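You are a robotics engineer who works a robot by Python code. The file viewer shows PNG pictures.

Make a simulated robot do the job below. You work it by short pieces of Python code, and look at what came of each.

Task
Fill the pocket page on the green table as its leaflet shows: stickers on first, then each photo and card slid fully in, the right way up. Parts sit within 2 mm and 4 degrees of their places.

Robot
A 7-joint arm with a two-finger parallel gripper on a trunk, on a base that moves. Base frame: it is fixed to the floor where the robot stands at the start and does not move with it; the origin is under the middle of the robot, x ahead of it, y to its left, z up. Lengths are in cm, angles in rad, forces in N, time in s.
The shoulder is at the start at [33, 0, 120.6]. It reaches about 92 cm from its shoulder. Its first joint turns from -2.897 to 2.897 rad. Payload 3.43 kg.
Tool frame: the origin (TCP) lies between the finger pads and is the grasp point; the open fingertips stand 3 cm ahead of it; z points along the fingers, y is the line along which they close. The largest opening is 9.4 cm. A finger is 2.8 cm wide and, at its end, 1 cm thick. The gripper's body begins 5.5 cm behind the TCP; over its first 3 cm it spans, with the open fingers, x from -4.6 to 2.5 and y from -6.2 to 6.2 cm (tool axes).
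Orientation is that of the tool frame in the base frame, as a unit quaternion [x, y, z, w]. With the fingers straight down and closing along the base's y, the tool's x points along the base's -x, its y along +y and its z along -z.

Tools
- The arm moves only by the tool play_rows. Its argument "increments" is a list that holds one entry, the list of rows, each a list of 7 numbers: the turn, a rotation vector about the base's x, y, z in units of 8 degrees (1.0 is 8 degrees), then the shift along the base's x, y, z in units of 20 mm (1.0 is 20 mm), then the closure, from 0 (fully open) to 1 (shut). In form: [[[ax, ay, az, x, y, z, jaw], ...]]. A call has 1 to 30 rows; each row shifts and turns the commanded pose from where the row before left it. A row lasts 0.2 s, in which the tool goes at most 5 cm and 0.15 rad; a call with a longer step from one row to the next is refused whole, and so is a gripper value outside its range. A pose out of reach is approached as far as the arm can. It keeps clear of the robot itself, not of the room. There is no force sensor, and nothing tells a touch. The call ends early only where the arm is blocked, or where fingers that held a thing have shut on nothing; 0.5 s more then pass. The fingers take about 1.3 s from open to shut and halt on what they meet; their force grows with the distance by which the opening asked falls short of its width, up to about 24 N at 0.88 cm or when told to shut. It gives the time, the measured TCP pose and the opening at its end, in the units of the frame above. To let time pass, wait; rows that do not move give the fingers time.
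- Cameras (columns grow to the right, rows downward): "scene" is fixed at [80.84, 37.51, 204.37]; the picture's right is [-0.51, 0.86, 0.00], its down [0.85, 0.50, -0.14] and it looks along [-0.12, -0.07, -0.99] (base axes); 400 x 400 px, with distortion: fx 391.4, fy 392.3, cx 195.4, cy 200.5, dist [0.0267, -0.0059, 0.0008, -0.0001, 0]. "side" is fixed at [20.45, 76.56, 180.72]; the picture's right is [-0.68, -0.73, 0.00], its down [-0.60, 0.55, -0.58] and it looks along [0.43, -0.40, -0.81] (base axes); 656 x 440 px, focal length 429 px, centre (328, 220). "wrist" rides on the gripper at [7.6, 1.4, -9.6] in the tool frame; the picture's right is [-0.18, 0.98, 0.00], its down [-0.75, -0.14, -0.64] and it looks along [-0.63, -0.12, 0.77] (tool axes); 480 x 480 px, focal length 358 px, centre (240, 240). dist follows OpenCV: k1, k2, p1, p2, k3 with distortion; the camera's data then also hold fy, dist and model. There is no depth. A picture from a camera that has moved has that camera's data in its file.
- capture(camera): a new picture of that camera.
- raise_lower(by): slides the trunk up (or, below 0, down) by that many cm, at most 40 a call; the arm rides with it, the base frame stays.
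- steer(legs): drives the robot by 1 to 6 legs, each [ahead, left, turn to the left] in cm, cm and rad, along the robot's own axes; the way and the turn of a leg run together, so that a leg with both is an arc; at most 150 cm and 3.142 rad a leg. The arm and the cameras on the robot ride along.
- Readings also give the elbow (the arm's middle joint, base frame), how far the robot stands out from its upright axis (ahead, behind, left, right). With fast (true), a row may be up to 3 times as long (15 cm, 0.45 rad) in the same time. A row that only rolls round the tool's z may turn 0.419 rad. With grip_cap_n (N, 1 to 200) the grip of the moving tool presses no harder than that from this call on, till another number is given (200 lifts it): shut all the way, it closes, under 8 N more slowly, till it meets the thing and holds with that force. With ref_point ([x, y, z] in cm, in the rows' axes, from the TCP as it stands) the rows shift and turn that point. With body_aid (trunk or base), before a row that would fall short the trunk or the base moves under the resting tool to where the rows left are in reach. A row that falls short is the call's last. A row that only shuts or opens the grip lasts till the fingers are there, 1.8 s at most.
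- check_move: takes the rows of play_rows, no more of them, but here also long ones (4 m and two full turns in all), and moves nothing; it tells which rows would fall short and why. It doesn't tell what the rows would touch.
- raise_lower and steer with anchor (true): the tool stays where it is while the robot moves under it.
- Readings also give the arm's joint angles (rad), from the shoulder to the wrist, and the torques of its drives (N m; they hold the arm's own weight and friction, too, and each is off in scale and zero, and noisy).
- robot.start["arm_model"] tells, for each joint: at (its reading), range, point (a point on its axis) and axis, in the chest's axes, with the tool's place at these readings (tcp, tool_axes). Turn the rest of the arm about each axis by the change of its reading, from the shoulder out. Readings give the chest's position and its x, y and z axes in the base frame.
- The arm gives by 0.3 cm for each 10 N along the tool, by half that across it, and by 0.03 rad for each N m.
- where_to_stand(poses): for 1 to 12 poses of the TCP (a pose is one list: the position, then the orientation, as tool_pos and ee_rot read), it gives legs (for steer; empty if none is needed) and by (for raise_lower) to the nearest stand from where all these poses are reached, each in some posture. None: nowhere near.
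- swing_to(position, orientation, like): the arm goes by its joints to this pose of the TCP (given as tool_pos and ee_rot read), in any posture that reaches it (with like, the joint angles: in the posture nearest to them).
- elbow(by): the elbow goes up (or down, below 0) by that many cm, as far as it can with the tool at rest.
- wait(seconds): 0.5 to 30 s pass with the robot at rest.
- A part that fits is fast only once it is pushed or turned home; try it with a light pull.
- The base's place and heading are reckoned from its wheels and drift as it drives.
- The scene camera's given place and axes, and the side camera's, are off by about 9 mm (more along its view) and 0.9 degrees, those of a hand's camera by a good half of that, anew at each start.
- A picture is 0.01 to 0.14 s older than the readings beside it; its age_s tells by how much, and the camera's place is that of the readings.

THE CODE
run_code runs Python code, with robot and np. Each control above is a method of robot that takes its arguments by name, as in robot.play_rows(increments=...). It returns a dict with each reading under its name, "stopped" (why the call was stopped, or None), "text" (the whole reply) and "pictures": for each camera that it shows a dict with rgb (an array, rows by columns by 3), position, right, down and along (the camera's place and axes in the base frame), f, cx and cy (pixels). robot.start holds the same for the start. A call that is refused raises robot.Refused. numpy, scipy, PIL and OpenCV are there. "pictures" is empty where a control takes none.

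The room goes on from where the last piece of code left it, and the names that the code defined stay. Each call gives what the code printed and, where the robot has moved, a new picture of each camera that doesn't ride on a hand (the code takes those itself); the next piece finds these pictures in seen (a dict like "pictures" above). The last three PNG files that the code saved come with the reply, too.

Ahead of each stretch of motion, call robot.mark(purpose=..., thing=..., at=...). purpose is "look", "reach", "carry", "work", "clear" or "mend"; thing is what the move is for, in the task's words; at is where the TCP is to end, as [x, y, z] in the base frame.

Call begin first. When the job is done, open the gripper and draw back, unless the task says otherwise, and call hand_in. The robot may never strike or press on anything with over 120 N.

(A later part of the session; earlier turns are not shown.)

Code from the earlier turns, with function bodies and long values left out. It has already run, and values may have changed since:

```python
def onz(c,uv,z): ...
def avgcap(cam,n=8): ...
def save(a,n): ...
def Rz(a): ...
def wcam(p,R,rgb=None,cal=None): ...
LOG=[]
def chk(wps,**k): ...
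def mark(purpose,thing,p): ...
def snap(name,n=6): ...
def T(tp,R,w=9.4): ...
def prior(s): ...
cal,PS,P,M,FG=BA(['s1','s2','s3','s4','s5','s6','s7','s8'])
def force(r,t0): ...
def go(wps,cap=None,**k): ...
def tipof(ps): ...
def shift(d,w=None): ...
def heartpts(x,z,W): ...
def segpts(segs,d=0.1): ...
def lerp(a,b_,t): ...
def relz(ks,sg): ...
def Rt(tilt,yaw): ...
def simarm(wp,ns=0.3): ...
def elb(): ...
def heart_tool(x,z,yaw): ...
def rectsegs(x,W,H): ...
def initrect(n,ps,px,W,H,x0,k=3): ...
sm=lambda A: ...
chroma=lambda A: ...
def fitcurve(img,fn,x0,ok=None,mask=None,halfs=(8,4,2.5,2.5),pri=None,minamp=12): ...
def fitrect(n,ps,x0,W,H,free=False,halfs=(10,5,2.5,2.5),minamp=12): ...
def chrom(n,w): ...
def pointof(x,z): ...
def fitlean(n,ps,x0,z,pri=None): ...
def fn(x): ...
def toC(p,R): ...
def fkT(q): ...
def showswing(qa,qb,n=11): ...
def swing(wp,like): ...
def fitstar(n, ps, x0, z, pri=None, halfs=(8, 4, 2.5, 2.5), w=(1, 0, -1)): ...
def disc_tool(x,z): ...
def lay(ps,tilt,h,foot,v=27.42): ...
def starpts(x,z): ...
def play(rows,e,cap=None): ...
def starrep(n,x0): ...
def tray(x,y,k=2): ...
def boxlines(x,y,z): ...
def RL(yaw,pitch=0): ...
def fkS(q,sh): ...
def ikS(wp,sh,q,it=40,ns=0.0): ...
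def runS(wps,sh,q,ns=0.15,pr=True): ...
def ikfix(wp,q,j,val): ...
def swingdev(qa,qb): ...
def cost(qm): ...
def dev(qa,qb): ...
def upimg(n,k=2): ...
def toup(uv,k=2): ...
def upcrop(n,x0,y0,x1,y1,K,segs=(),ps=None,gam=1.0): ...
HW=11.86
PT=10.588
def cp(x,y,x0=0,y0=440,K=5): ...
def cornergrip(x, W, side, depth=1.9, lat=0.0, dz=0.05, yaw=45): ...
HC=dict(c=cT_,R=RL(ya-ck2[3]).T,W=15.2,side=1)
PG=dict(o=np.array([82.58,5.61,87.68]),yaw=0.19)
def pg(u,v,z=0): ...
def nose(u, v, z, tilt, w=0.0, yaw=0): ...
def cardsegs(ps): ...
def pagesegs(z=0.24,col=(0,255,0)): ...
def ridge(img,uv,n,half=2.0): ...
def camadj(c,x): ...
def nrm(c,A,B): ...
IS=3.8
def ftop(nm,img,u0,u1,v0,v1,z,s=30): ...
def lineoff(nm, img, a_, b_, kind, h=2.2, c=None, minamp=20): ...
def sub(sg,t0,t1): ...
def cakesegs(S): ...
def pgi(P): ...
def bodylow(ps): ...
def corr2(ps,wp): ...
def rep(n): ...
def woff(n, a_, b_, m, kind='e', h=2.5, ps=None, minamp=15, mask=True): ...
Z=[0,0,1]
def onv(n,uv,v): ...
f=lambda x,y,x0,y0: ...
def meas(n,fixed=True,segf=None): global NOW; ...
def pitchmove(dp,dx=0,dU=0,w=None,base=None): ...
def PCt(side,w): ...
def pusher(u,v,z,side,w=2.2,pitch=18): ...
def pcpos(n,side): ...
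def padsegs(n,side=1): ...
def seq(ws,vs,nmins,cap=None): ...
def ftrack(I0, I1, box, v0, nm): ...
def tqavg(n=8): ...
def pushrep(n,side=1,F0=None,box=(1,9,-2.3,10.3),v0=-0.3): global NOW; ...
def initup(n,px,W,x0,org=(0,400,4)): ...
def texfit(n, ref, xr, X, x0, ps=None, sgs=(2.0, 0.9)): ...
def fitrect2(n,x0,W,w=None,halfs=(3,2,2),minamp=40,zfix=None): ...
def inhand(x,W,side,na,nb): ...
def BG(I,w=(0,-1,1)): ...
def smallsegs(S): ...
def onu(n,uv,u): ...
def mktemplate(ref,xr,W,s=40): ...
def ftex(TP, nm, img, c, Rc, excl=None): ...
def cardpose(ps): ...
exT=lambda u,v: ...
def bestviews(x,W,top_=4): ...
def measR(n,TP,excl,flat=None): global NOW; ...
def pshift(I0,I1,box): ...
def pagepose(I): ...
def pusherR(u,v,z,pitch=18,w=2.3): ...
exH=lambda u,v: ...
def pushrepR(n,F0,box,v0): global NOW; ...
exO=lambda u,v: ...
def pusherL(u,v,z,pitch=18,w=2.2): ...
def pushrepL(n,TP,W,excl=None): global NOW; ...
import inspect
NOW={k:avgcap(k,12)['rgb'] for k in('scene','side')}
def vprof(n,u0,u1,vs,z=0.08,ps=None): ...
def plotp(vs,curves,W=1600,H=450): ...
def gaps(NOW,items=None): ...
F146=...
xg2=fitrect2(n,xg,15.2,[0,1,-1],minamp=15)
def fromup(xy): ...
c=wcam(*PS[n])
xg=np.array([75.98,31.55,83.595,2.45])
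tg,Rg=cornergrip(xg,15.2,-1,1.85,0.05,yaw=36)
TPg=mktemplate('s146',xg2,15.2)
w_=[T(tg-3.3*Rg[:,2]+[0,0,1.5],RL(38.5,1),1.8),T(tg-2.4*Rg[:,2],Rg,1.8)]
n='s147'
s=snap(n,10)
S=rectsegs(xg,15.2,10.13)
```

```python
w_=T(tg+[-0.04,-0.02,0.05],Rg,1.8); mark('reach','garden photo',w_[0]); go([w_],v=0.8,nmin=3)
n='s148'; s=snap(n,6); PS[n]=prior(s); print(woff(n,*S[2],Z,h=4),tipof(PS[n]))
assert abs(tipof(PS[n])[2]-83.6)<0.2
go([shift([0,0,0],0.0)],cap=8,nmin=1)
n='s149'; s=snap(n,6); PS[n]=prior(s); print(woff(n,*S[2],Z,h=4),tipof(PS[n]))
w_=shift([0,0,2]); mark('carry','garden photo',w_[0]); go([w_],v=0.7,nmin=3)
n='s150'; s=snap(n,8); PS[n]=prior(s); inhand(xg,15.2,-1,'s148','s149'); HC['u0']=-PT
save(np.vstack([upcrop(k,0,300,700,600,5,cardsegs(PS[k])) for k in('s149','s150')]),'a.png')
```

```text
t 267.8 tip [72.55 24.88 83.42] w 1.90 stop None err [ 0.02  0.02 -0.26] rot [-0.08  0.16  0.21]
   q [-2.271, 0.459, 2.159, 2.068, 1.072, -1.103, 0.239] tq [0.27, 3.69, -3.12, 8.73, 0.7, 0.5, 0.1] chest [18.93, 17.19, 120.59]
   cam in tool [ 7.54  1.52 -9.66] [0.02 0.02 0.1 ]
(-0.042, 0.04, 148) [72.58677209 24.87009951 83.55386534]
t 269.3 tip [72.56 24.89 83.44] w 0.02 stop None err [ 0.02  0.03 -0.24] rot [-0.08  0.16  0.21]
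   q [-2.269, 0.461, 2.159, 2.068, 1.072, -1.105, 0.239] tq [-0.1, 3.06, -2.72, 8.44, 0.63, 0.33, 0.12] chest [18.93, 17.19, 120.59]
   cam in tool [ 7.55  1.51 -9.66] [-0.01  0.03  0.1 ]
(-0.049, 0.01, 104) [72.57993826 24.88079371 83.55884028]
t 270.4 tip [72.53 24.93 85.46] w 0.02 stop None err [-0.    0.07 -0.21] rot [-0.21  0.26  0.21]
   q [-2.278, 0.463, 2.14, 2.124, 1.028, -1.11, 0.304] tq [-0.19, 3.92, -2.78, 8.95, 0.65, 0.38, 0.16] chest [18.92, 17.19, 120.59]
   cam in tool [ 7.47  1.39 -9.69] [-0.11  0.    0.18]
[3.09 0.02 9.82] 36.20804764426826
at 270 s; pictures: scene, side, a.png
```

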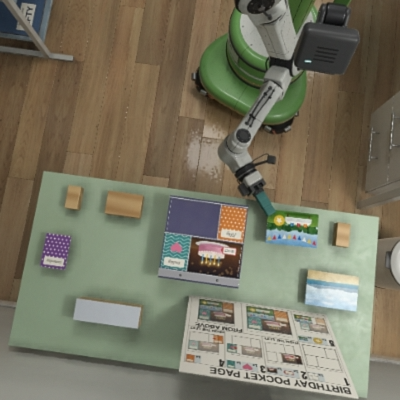

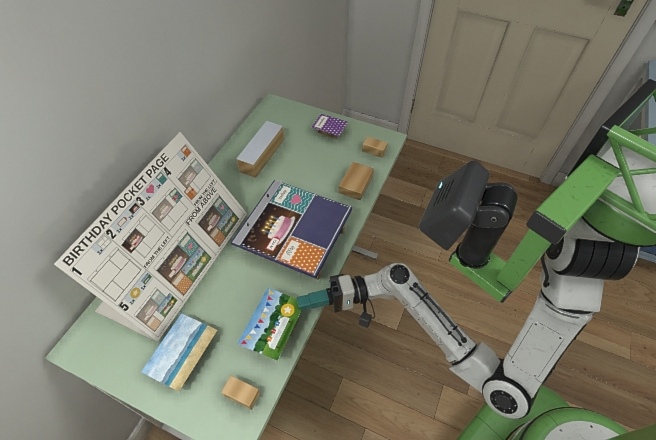

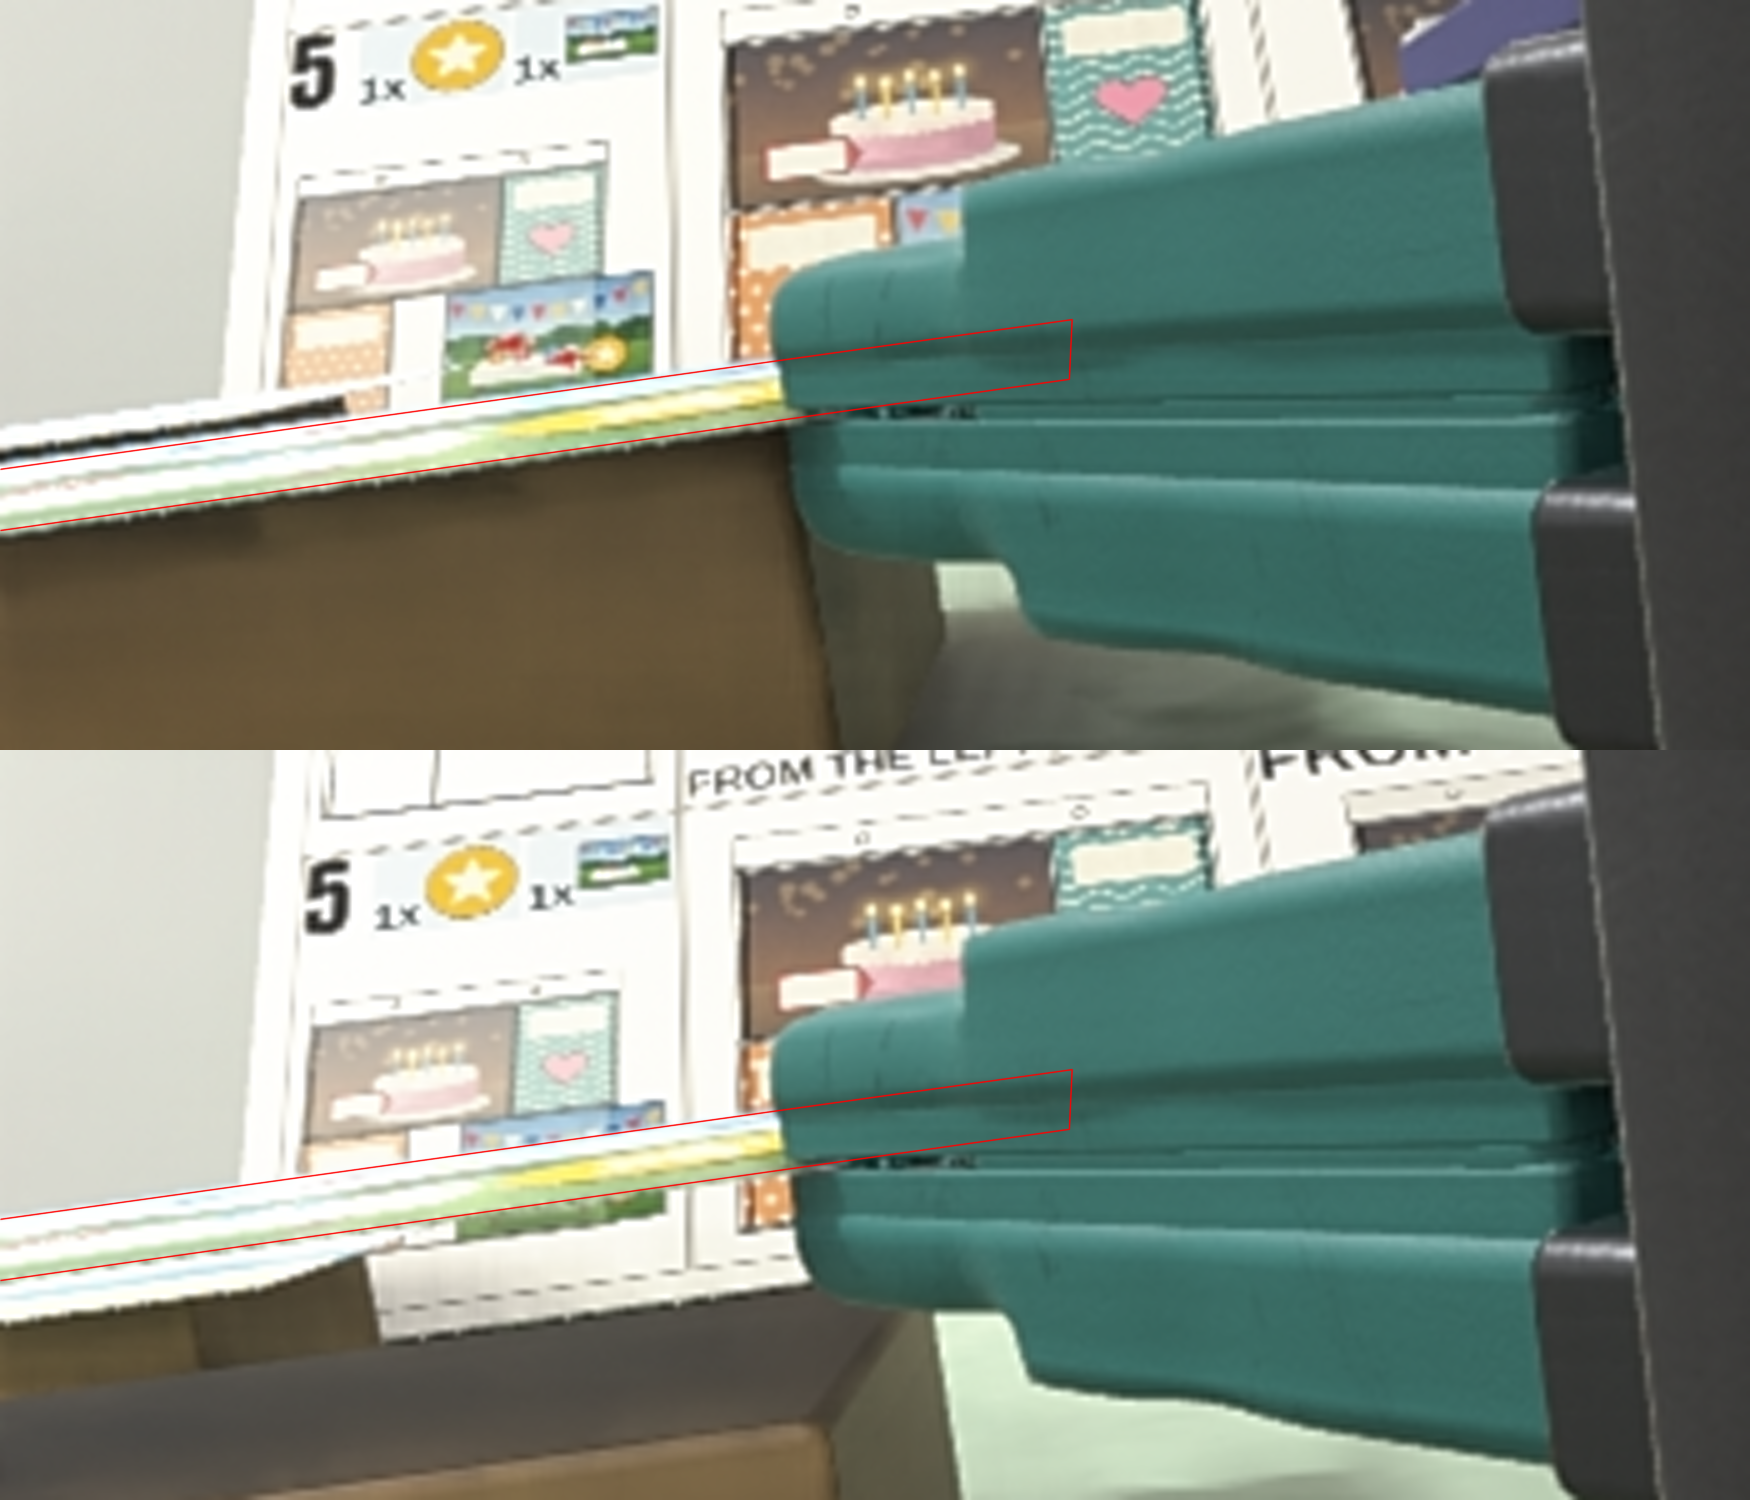

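```python
DO=np.array([0,-0.19,0.115])
wn=nose(-PT/2,-HW-1.2,1.6,2.0,yaw=0.1); print(tipof(wn))
wc=[T([71.8,22.5,91.0],RL(38,0),0.0),T([70.5,3,92.0],RL(36,0),0.0),T([72.0,-15,91.6],RL(36,0),0.0),wn]
r=chk(wc,v=3.0)
for rr,cm in LOG:
    if cm is not None and cm[0][1]<-8 and 205<rr['time']<235: print(round(rr['time'],1),(cm[0]+3*cm[1][:,2]).round(1),rr['joint angles'])
```

```text
[ 73.72219218 -21.60130181  89.75290773]
22 rows: every row is in reach
213.1 [ 84.  -13.7  90.5] [-2.292, -0.773, 2.183, 1.283, 2.023, -1.124, 0.162]
214.4 [ 84.1 -12.5  88.5] [-2.304, -0.745, 2.175, 1.265, 2.016, -1.11, 0.126]
216.5 [ 84.1 -11.   88. ] [-2.292, -0.726, 2.145, 1.311, 1.993, -1.079, 0.161]
218.1 [84.1 -8.9 88. ] [-2.267, -0.695, 2.112, 1.379, 1.963, -1.038, 0.199]
218.9 [84.  -9.6 88.1] [-2.272, -0.702, 2.117, 1.365, 1.972, -1.047, 0.195]
219.7 [84.  -9.6 88.1] [-2.276, -0.709, 2.112, 1.365, 1.969, -1.051, 0.201]
220.5 [84.  -9.6 88.1] [-2.278, -0.71, 2.114, 1.36, 1.972, -1.052, 0.197]
222.7 [ 88.5 -12.9  85.9] [-2.436, -0.908, 2.093, 1.11, 1.915, -1.051, 0.283]
224.0 [ 88.5 -10.8  86. ] [-2.417, -0.881, 2.056, 1.194, 1.883, -1.004, 0.337]
225.6 [88.5 -8.2 86.1] [-2.4, -0.843, 2.028, 1.3, 1.817, -0.958, 0.417]
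227.1 [88.6 -7.6 86.5] [-2.395, -0.841, 2.016, 1.328, 1.805, -0.946, 0.442]
228.1 [88.6 -7.2 86.5] [-2.393, -0.838, 2.012, 1.337, 1.799, -0.941, 0.449]
229.1 [88.6 -6.9 86.5] [-2.395, -0.836, 2.007, 1.346, 1.792, -0.932, 0.457]
230.0 [88.6 -7.2 86.5] [-2.395, -0.838, 2.012, 1.335, 1.801, -0.939, 0.449]
230.9 [88.6 -6.9 86.4] [-2.391, -0.834, 2.007, 1.344, 1.796, -0.934, 0.454]
231.9 [88.5 -8.5 86.8] [-2.393, -0.853, 2.025, 1.309, 1.82, -0.96, 0.429]
at 270 s; pictures: scene, side
```

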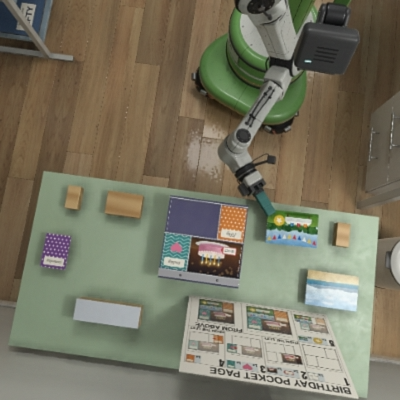

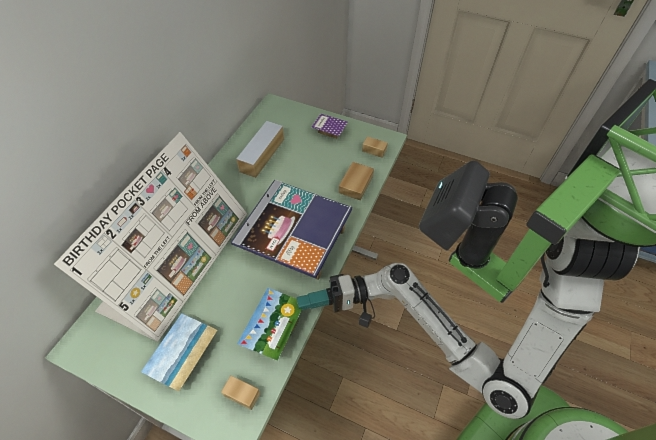

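```python
mark('carry','garden photo',wn[0]); r=go(wc,v=2.6)
exg=lambda u,v:(u+5.065)*0.8+(v+7.6)*0.6<2.9
measR('s151',TPg,exg); rep('s151'); pagepose(NOW)
for nm in NOW: print(nm,'mid seam',lineoff(nm,NOW[nm],pg(0,IS-1,.13),pg(0,-HW+1,.13),'r',1.8),'bottom',lineoff(nm,NOW[nm],pg(-PT,IS-1,.13),pg(-PT,-HW+1,.13),'r',1.8))
n='s151'; ps=(PS[n][0]+DO,PS[n][1])
save(upcrop(n,0,200,700,650,5,cardsegs(ps),ps=ps),'a.png')
save(np.vstack([ftop(nm,NOW[nm],-13,3,-30,6,0.05,45) for nm in NOW]),'b.png')
```

```text
t 275.9 tip [ 73.81 -21.61  89.56] w 0.02 stop None err [ 0.08  0.01 -0.18] rot [ 0.02  0.11 -0.28]
   q [-1.976, -0.62, 2.194, 1.452, 1.965, -1.225, 0.239] tq [-0.47, -17.37, 6.4, 7.84, 0.74, 0.54, 0.11] chest [18.94, 17.18, 120.62]
   cam in tool [ 7.55  1.42 -9.74] [0.05 0.07 0.18]
   tip [ -8.88 -27.41   2.05] card centre [ -5.18 -20.9    1.83] body low [-17.28 -30.58  -2.58]
   scene (array([-0.149, -0.055, -0.152]), 0.13, 8341)
   side (array([ 0.25, -0.83,  0.74]), 0.18, 8341)
   board bottom (-0.02, 0.19, 158)
   card corners [[-0.1, -13.13, 1.44], [-0.14, -28.32, 1.97], [-10.27, -28.29, 1.99], [-10.23, -13.1, 1.46]] body low [-17.27 -30.39  -2.7 ]
scene  bottom seam (-0.025, 0.44, 190) inner (-0.169, 0.47, 74) cake (array([ 0.033,  0.098, -0.293]), 0.03) right edge (0.265, -0.64, 54)
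side  bottom seam (-0.007, 0.29, 215) inner (-0.149, 0.22, 83) cake (array([ 0.036,  0.094, -0.297]), 0.02) right edge (0.334, -1.48, 28)
scene mid seam (0.034, -0.64, 134) bottom (0.013, 0.05, 134)
side mid seam (0.062, -0.19, 134) bottom (0.025, 0.04, 134)
at 276 s; pictures: scene, side, a.png, b.png
```

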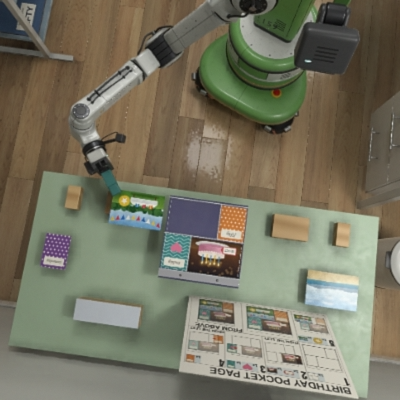

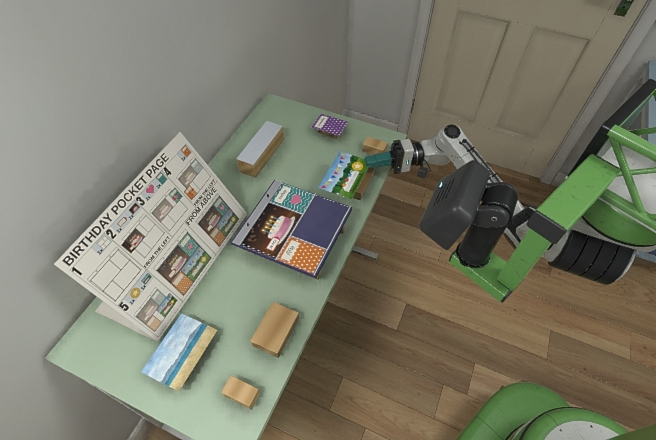

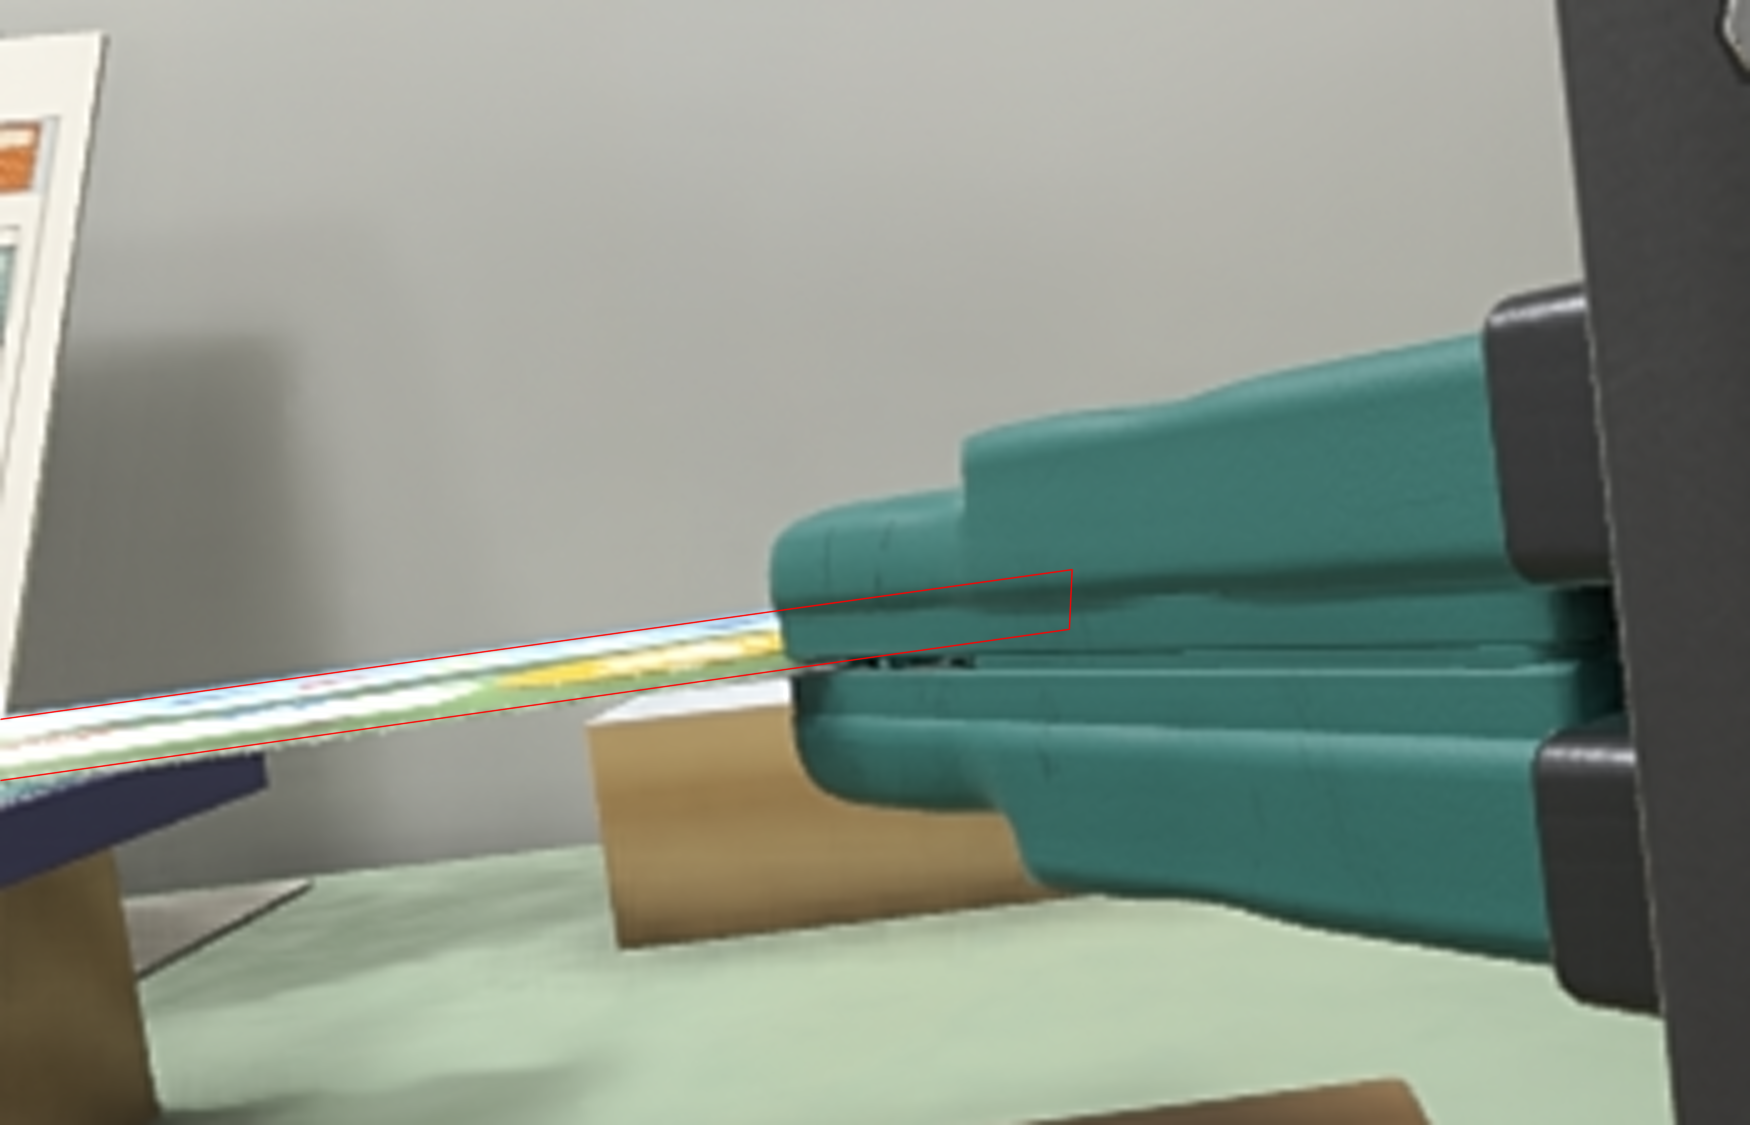

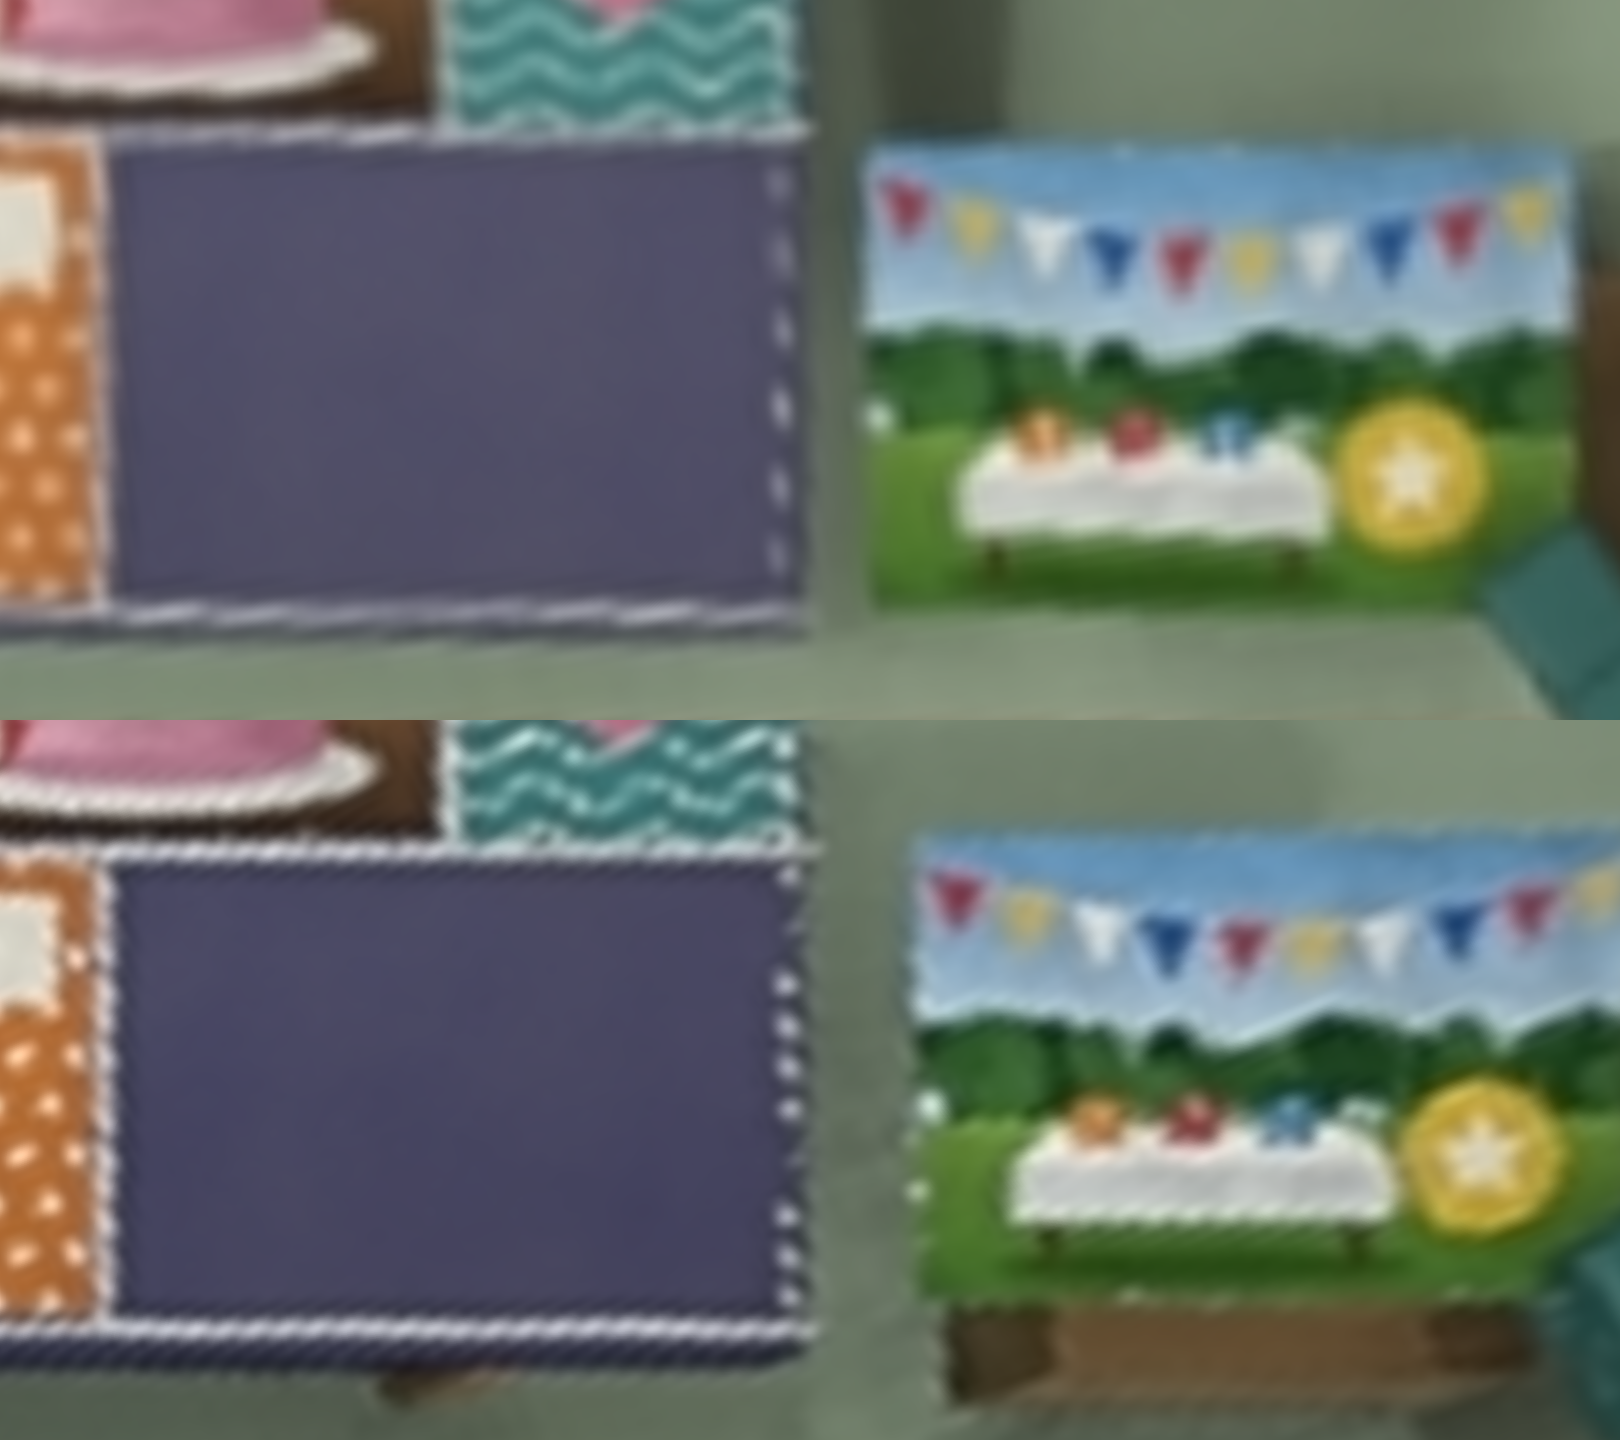

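```python
def measG(n,new=True,edges=True):
    global NOW
    if new: s=snap(n,10); PS[n]=prior(s); NOW={k:avgcap(k,10)['rgb'] for k in('scene','side')}
    ps=(PS[n][0]+DO,PS[n][1]); c,Rc=cardpose(ps); S=cardsegs(ps)
    print('  corners',[list(pgi(s_[0]).round(2)) for s_ in S],'yaw %.2f'%(np.degrees(np.arctan2(Rc[1,0],Rc[0,0]))-PG['yaw']),'body',bodylow(ps))
    for nm in NOW:
        print('  ',nm,ftex(TPg,nm,NOW[nm],c,Rc,exg), [lineoff(nm,NOW[nm],S[i][0],S[i][1],'e',minamp=12) for i in(0,2,3)] if edges else '')
    print('   board bottom',woff(n,pg(-8,-HW,-1.2),pg(13,-HW,-1.2),Z,h=3,ps=ps))
measG('s151',False)
S=rectsegs(xg,15.2,10.13)
for nm in F146: print(nm,ftex(TPg,nm,F146[nm],xg[:3],Rz(xg[3]),exg),[lineoff(nm,F146[nm],s_[0],s_[1],'e',minamp=12) for s_ in S])
```

```text
corners [[-0.1, -13.32, 1.56], [-0.14, -28.51, 2.09], [-10.27, -28.48, 2.11], [-10.23, -13.29, 1.58]] yaw -0.17 body [-17.28 -30.58  -2.58]
   scene (array([-0.064,  0.109, -0.059]), 0.11, 8341) [(-0.062, 0.01, 149), (0.104, -0.27, 132), (0.18, 1.18, 96)]
   side (array([-0.002, -0.032,  0.128]), 0.13, 8341) [(-0.04, 0.19, 149), (-0.171, -0.12, 99), (0.081, 1.59, 81)]
   board bottom (-0.02, 0.19, 159)
scene (array([ 0.032,  0.134, -0.155]), 0.11, 8341) [(0.025, -0.24, 149), (-0.037, 0.02, 99), (0.004, -0.48, 150), (0.118, -0.2, 82)]
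side (array([ 0.084,  0.037, -0.141]), 0.15, 8341) [(0.029, -0.07, 149), (0.016, -0.67, 75), (-0.052, -0.46, 148), (0.045, 0.43, 94)]
at 276 s; pictures: none, as the robot has not moved
```

```python
w_=nose(-5.32,-11.95,0.45,1.6,yaw=0.25); mark('carry','garden photo',w_[0]); r=go([w_],v=0.5,nmin=3); tq2=np.array(r['joint torques'])
measG('s152')
n='s152'; ps=(PS[n][0]+DO,PS[n][1])
save(upcrop(n,0,420,360,600,10,cardsegs(ps)+[(pg(-8,-HW,0),pg(12,-HW,0),(0,255,0))],ps=ps),'a.png')
save(np.vstack([ftop(nm,NOW[nm],-13,3,-24,0,0.2,50) for nm in NOW]),'b.png')
```

```text
t 277.4 tip [ 73.73 -20.53  88.2 ] w 0.02 stop None err [-0.   -0.03 -0.28] rot [-0.39  0.23 -0.02]
   q [-1.972, -0.599, 2.178, 1.452, 1.958, -1.225, 0.22] tq [-0.81, -17.28, 6.47, 7.84, 1.0, 0.34, 0.14] chest [18.94, 17.18, 120.62]
   cam in tool [ 7.51  1.53 -9.69] [-0.13  0.11  0.11]
  corners [[-0.24, -12.19, 0.26], [-0.17, -27.38, 0.79], [-10.3, -27.42, 0.83], [-10.37, -12.23, 0.3]] yaw 0.26 body [-17.3  -29.58  -3.85]
   scene (array([-0.005,  0.128, -0.117]), 0.11, 8341) [(-0.015, -0.13, 149), (0.055, -0.3, 132), (0.215, 0.25, 75)]
   side (array([ 0.064, -0.062,  0.046]), 0.12, 8341) [(0.024, 0.34, 149), (-0.247, -0.13, 93), (0.12, 0.27, 60)]
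   board bottom (0.107, -0.26, 87)
at 277 s; pictures: scene, side, a.png, b.png
```

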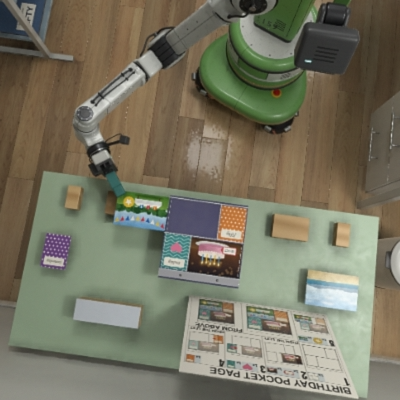

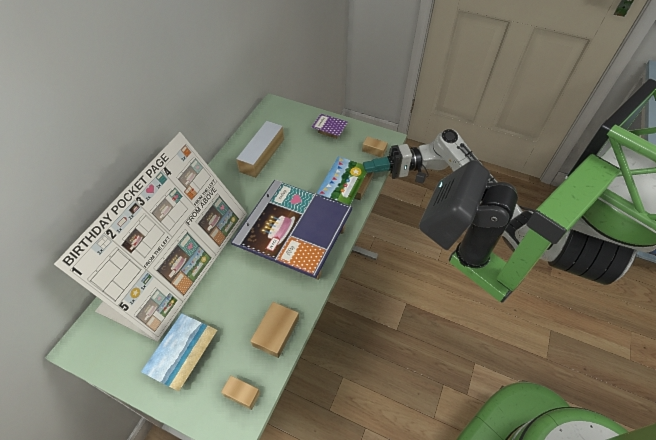

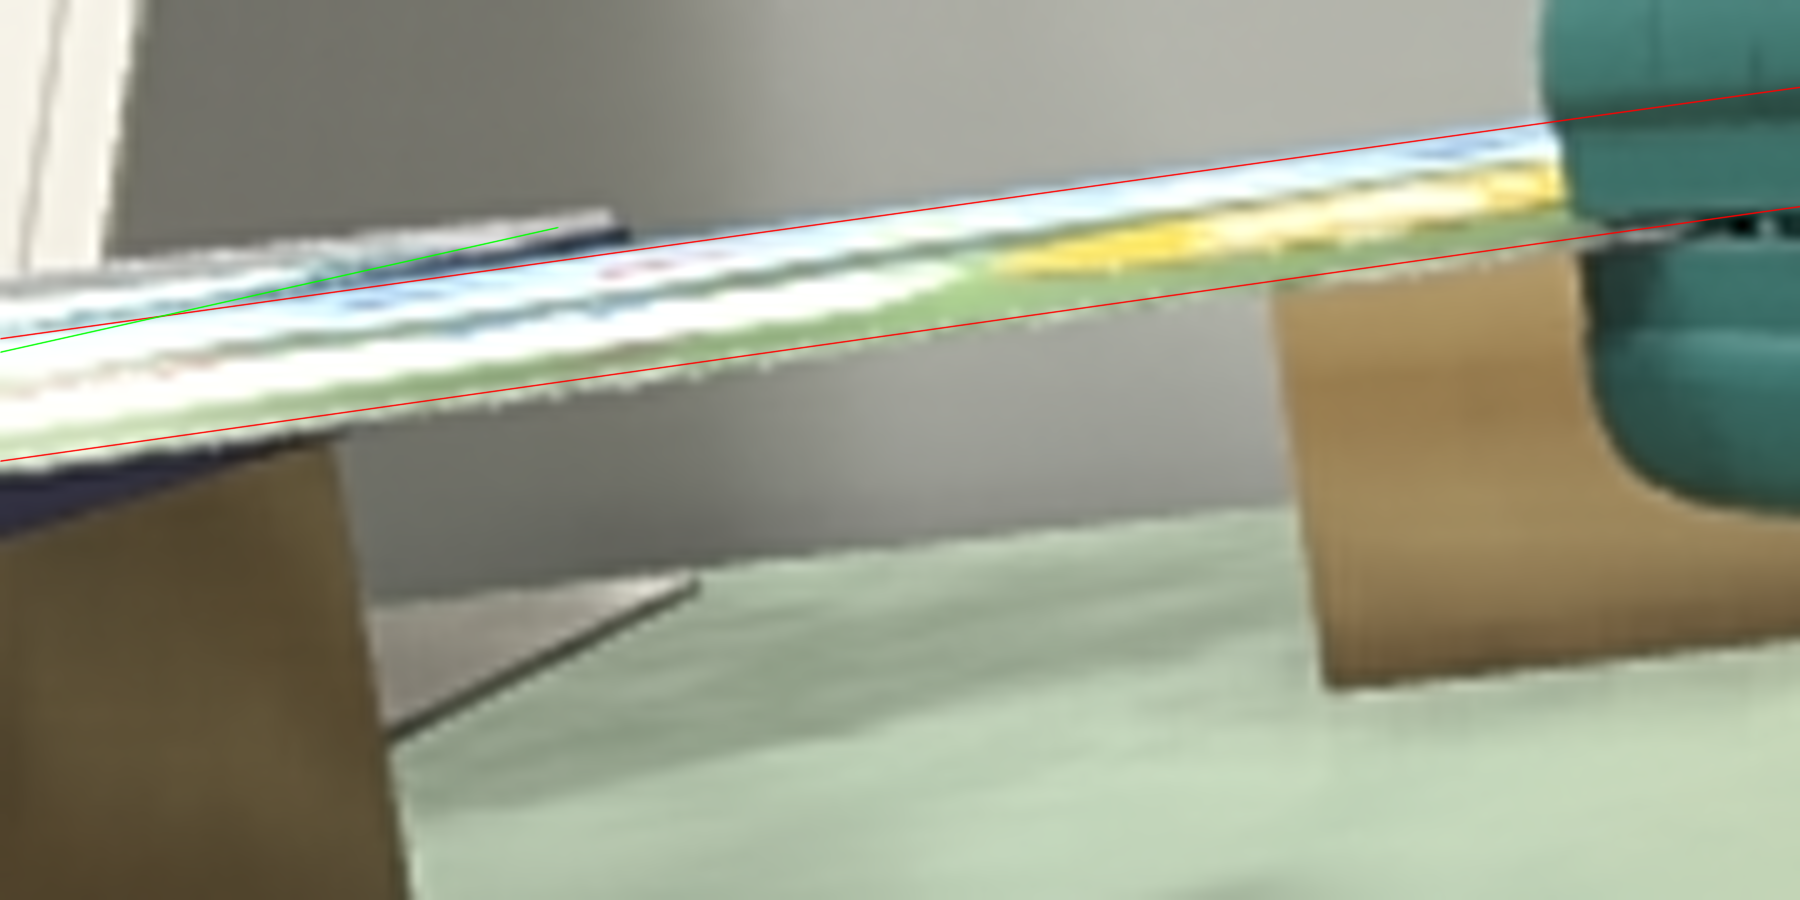

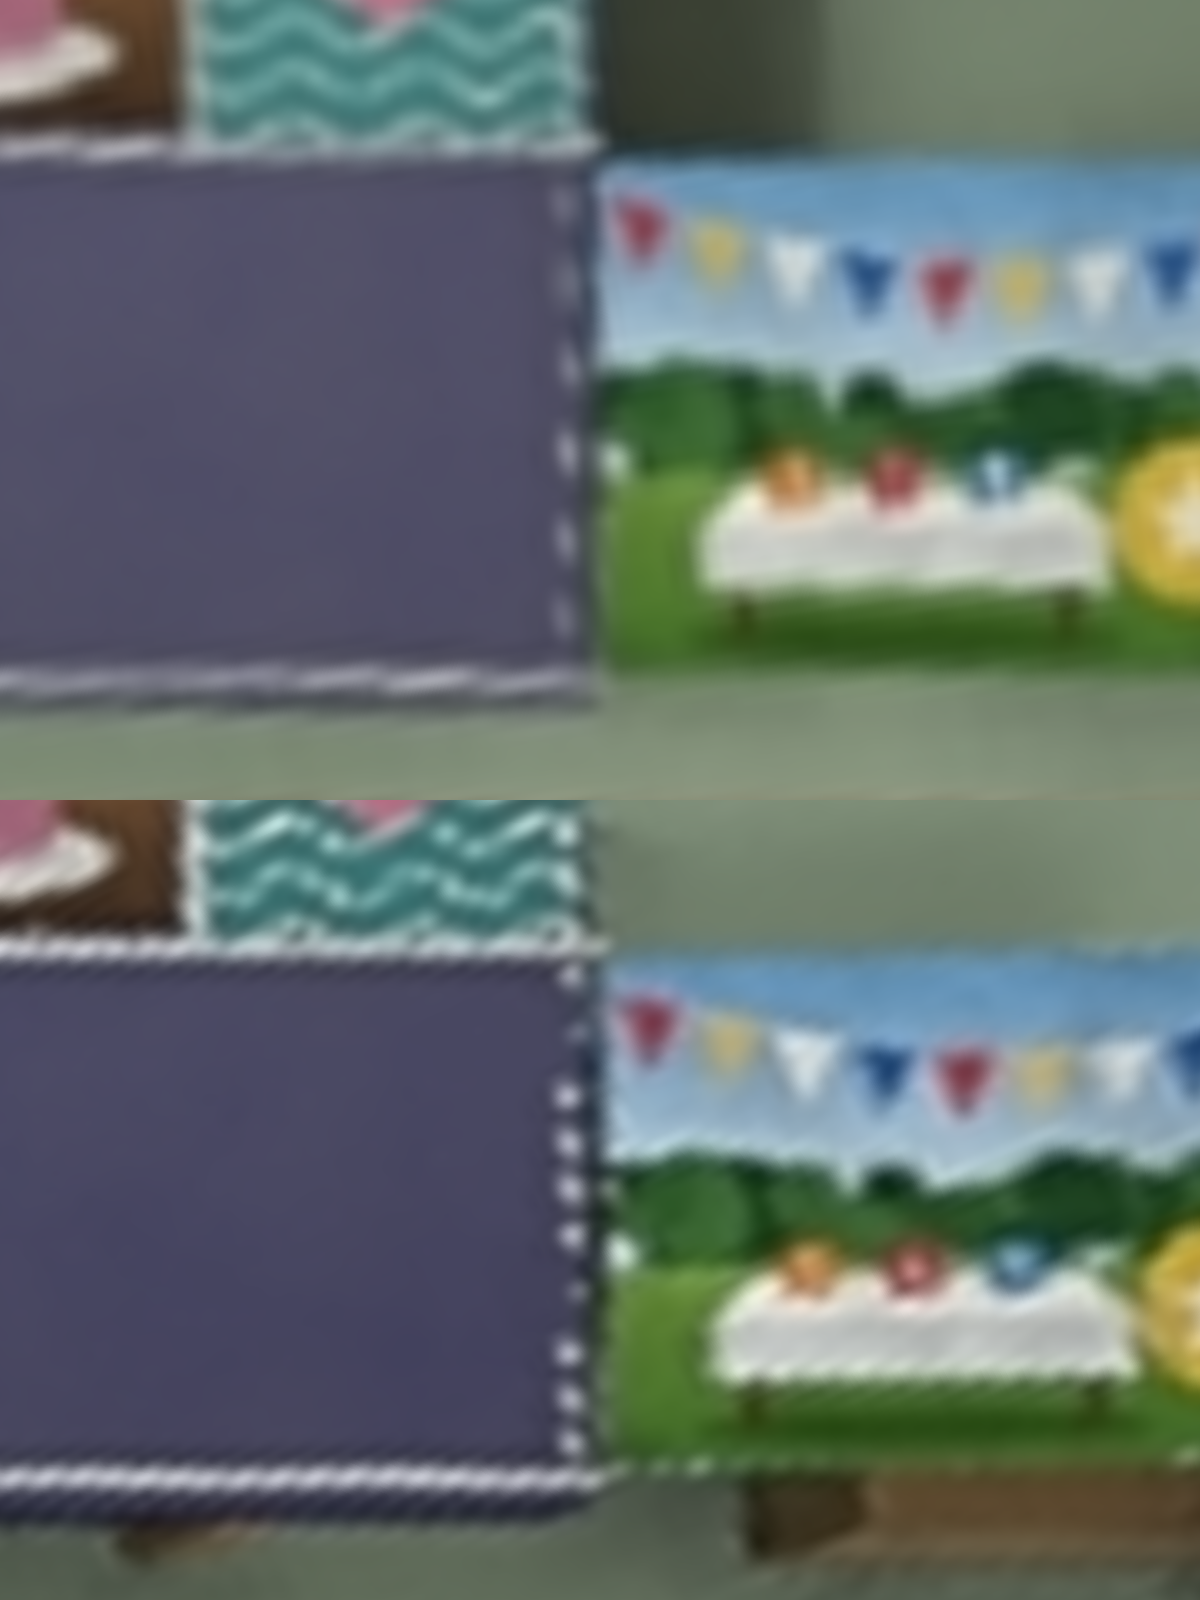

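```python
ws=[nose(-5.28,-11.5,0.33,1.6,yaw=0.2),nose(-5.28,-11.35,0.06,1.5,yaw=0.2),nose(-5.28,-10.0,0.03,1.3,yaw=0.2)]
mark('work','garden photo',ws[-1][0]); r=seq(ws[:2]+[nose(-5.28,-10.75,0.04,1.4,yaw=0.2)],[0.25,0.15,0.25],[2,2,3]); print(force(r,tq2))
measG('s153'); pagepose(NOW)
n='s153'; ps=(PS[n][0]+DO,PS[n][1])
save(upcrop(n,0,420,360,600,10,cardsegs(ps)+[(pg(-8,-HW,0),pg(12,-HW,0),(0,255,0))],ps=ps),'a.png')
save(np.vstack([ftop(nm,NOW[nm],-13,3,-24,0,0.1,50) for nm in NOW]),'b.png')
```

```text
t 279.6 tip [ 73.67 -19.16  87.84] w 0.02 stop None err [-0.08  0.13 -0.2 ] rot [0.06 0.14 0.21]
   q [-1.957, -0.569, 2.157, 1.484, 1.944, -1.213, 0.23] tq [-0.51, -17.09, 6.02, 8.01, 0.76, 0.4, 0.08] chest [18.94, 17.18, 120.62]
(array([-0.5,  0.1,  0.9]), array([ 1.3, -0.1, -1.1,  1.9, -0.6,  0.3, -1.2]))
   cam in tool [ 7.33  1.41 -9.68] [-0.03 -0.01  0.14]
  corners [[-0.27, -10.84, -0.04], [-0.16, -26.03, 0.33], [-10.29, -26.11, 0.36], [-10.4, -10.91, -0.01]] yaw 0.41 body [-17.28 -28.23  -4.34]
   scene (array([-0.012, -0.043, -0.346]), 0.11, 8341) [(-0.016, -0.39, 141), (0.058, -0.67, 132), (0.001, 0.66, 95)]
   side (array([ 0.042, -0.204, -0.123]), 0.12, 8341) [(0.009, -0.0, 137), (-0.125, -0.89, 100), (-0.073, 0.86, 73)]
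   board bottom (-0.018, -0.14, 117)
scene  bottom seam (-0.024, 0.43, 191) inner (-0.167, 0.55, 73) cake (array([ 0.032,  0.097, -0.292]), 0.03) right edge (0.881, 0.74, 45)
side  bottom seam (-0.007, 0.29, 215) inner (-0.151, 0.19, 83) cake (array([ 0.034,  0.096, -0.298]), 0.02) right edge (0.195, 1.89, 32)
at 280 s; pictures: scene, side, a.png, b.png
```

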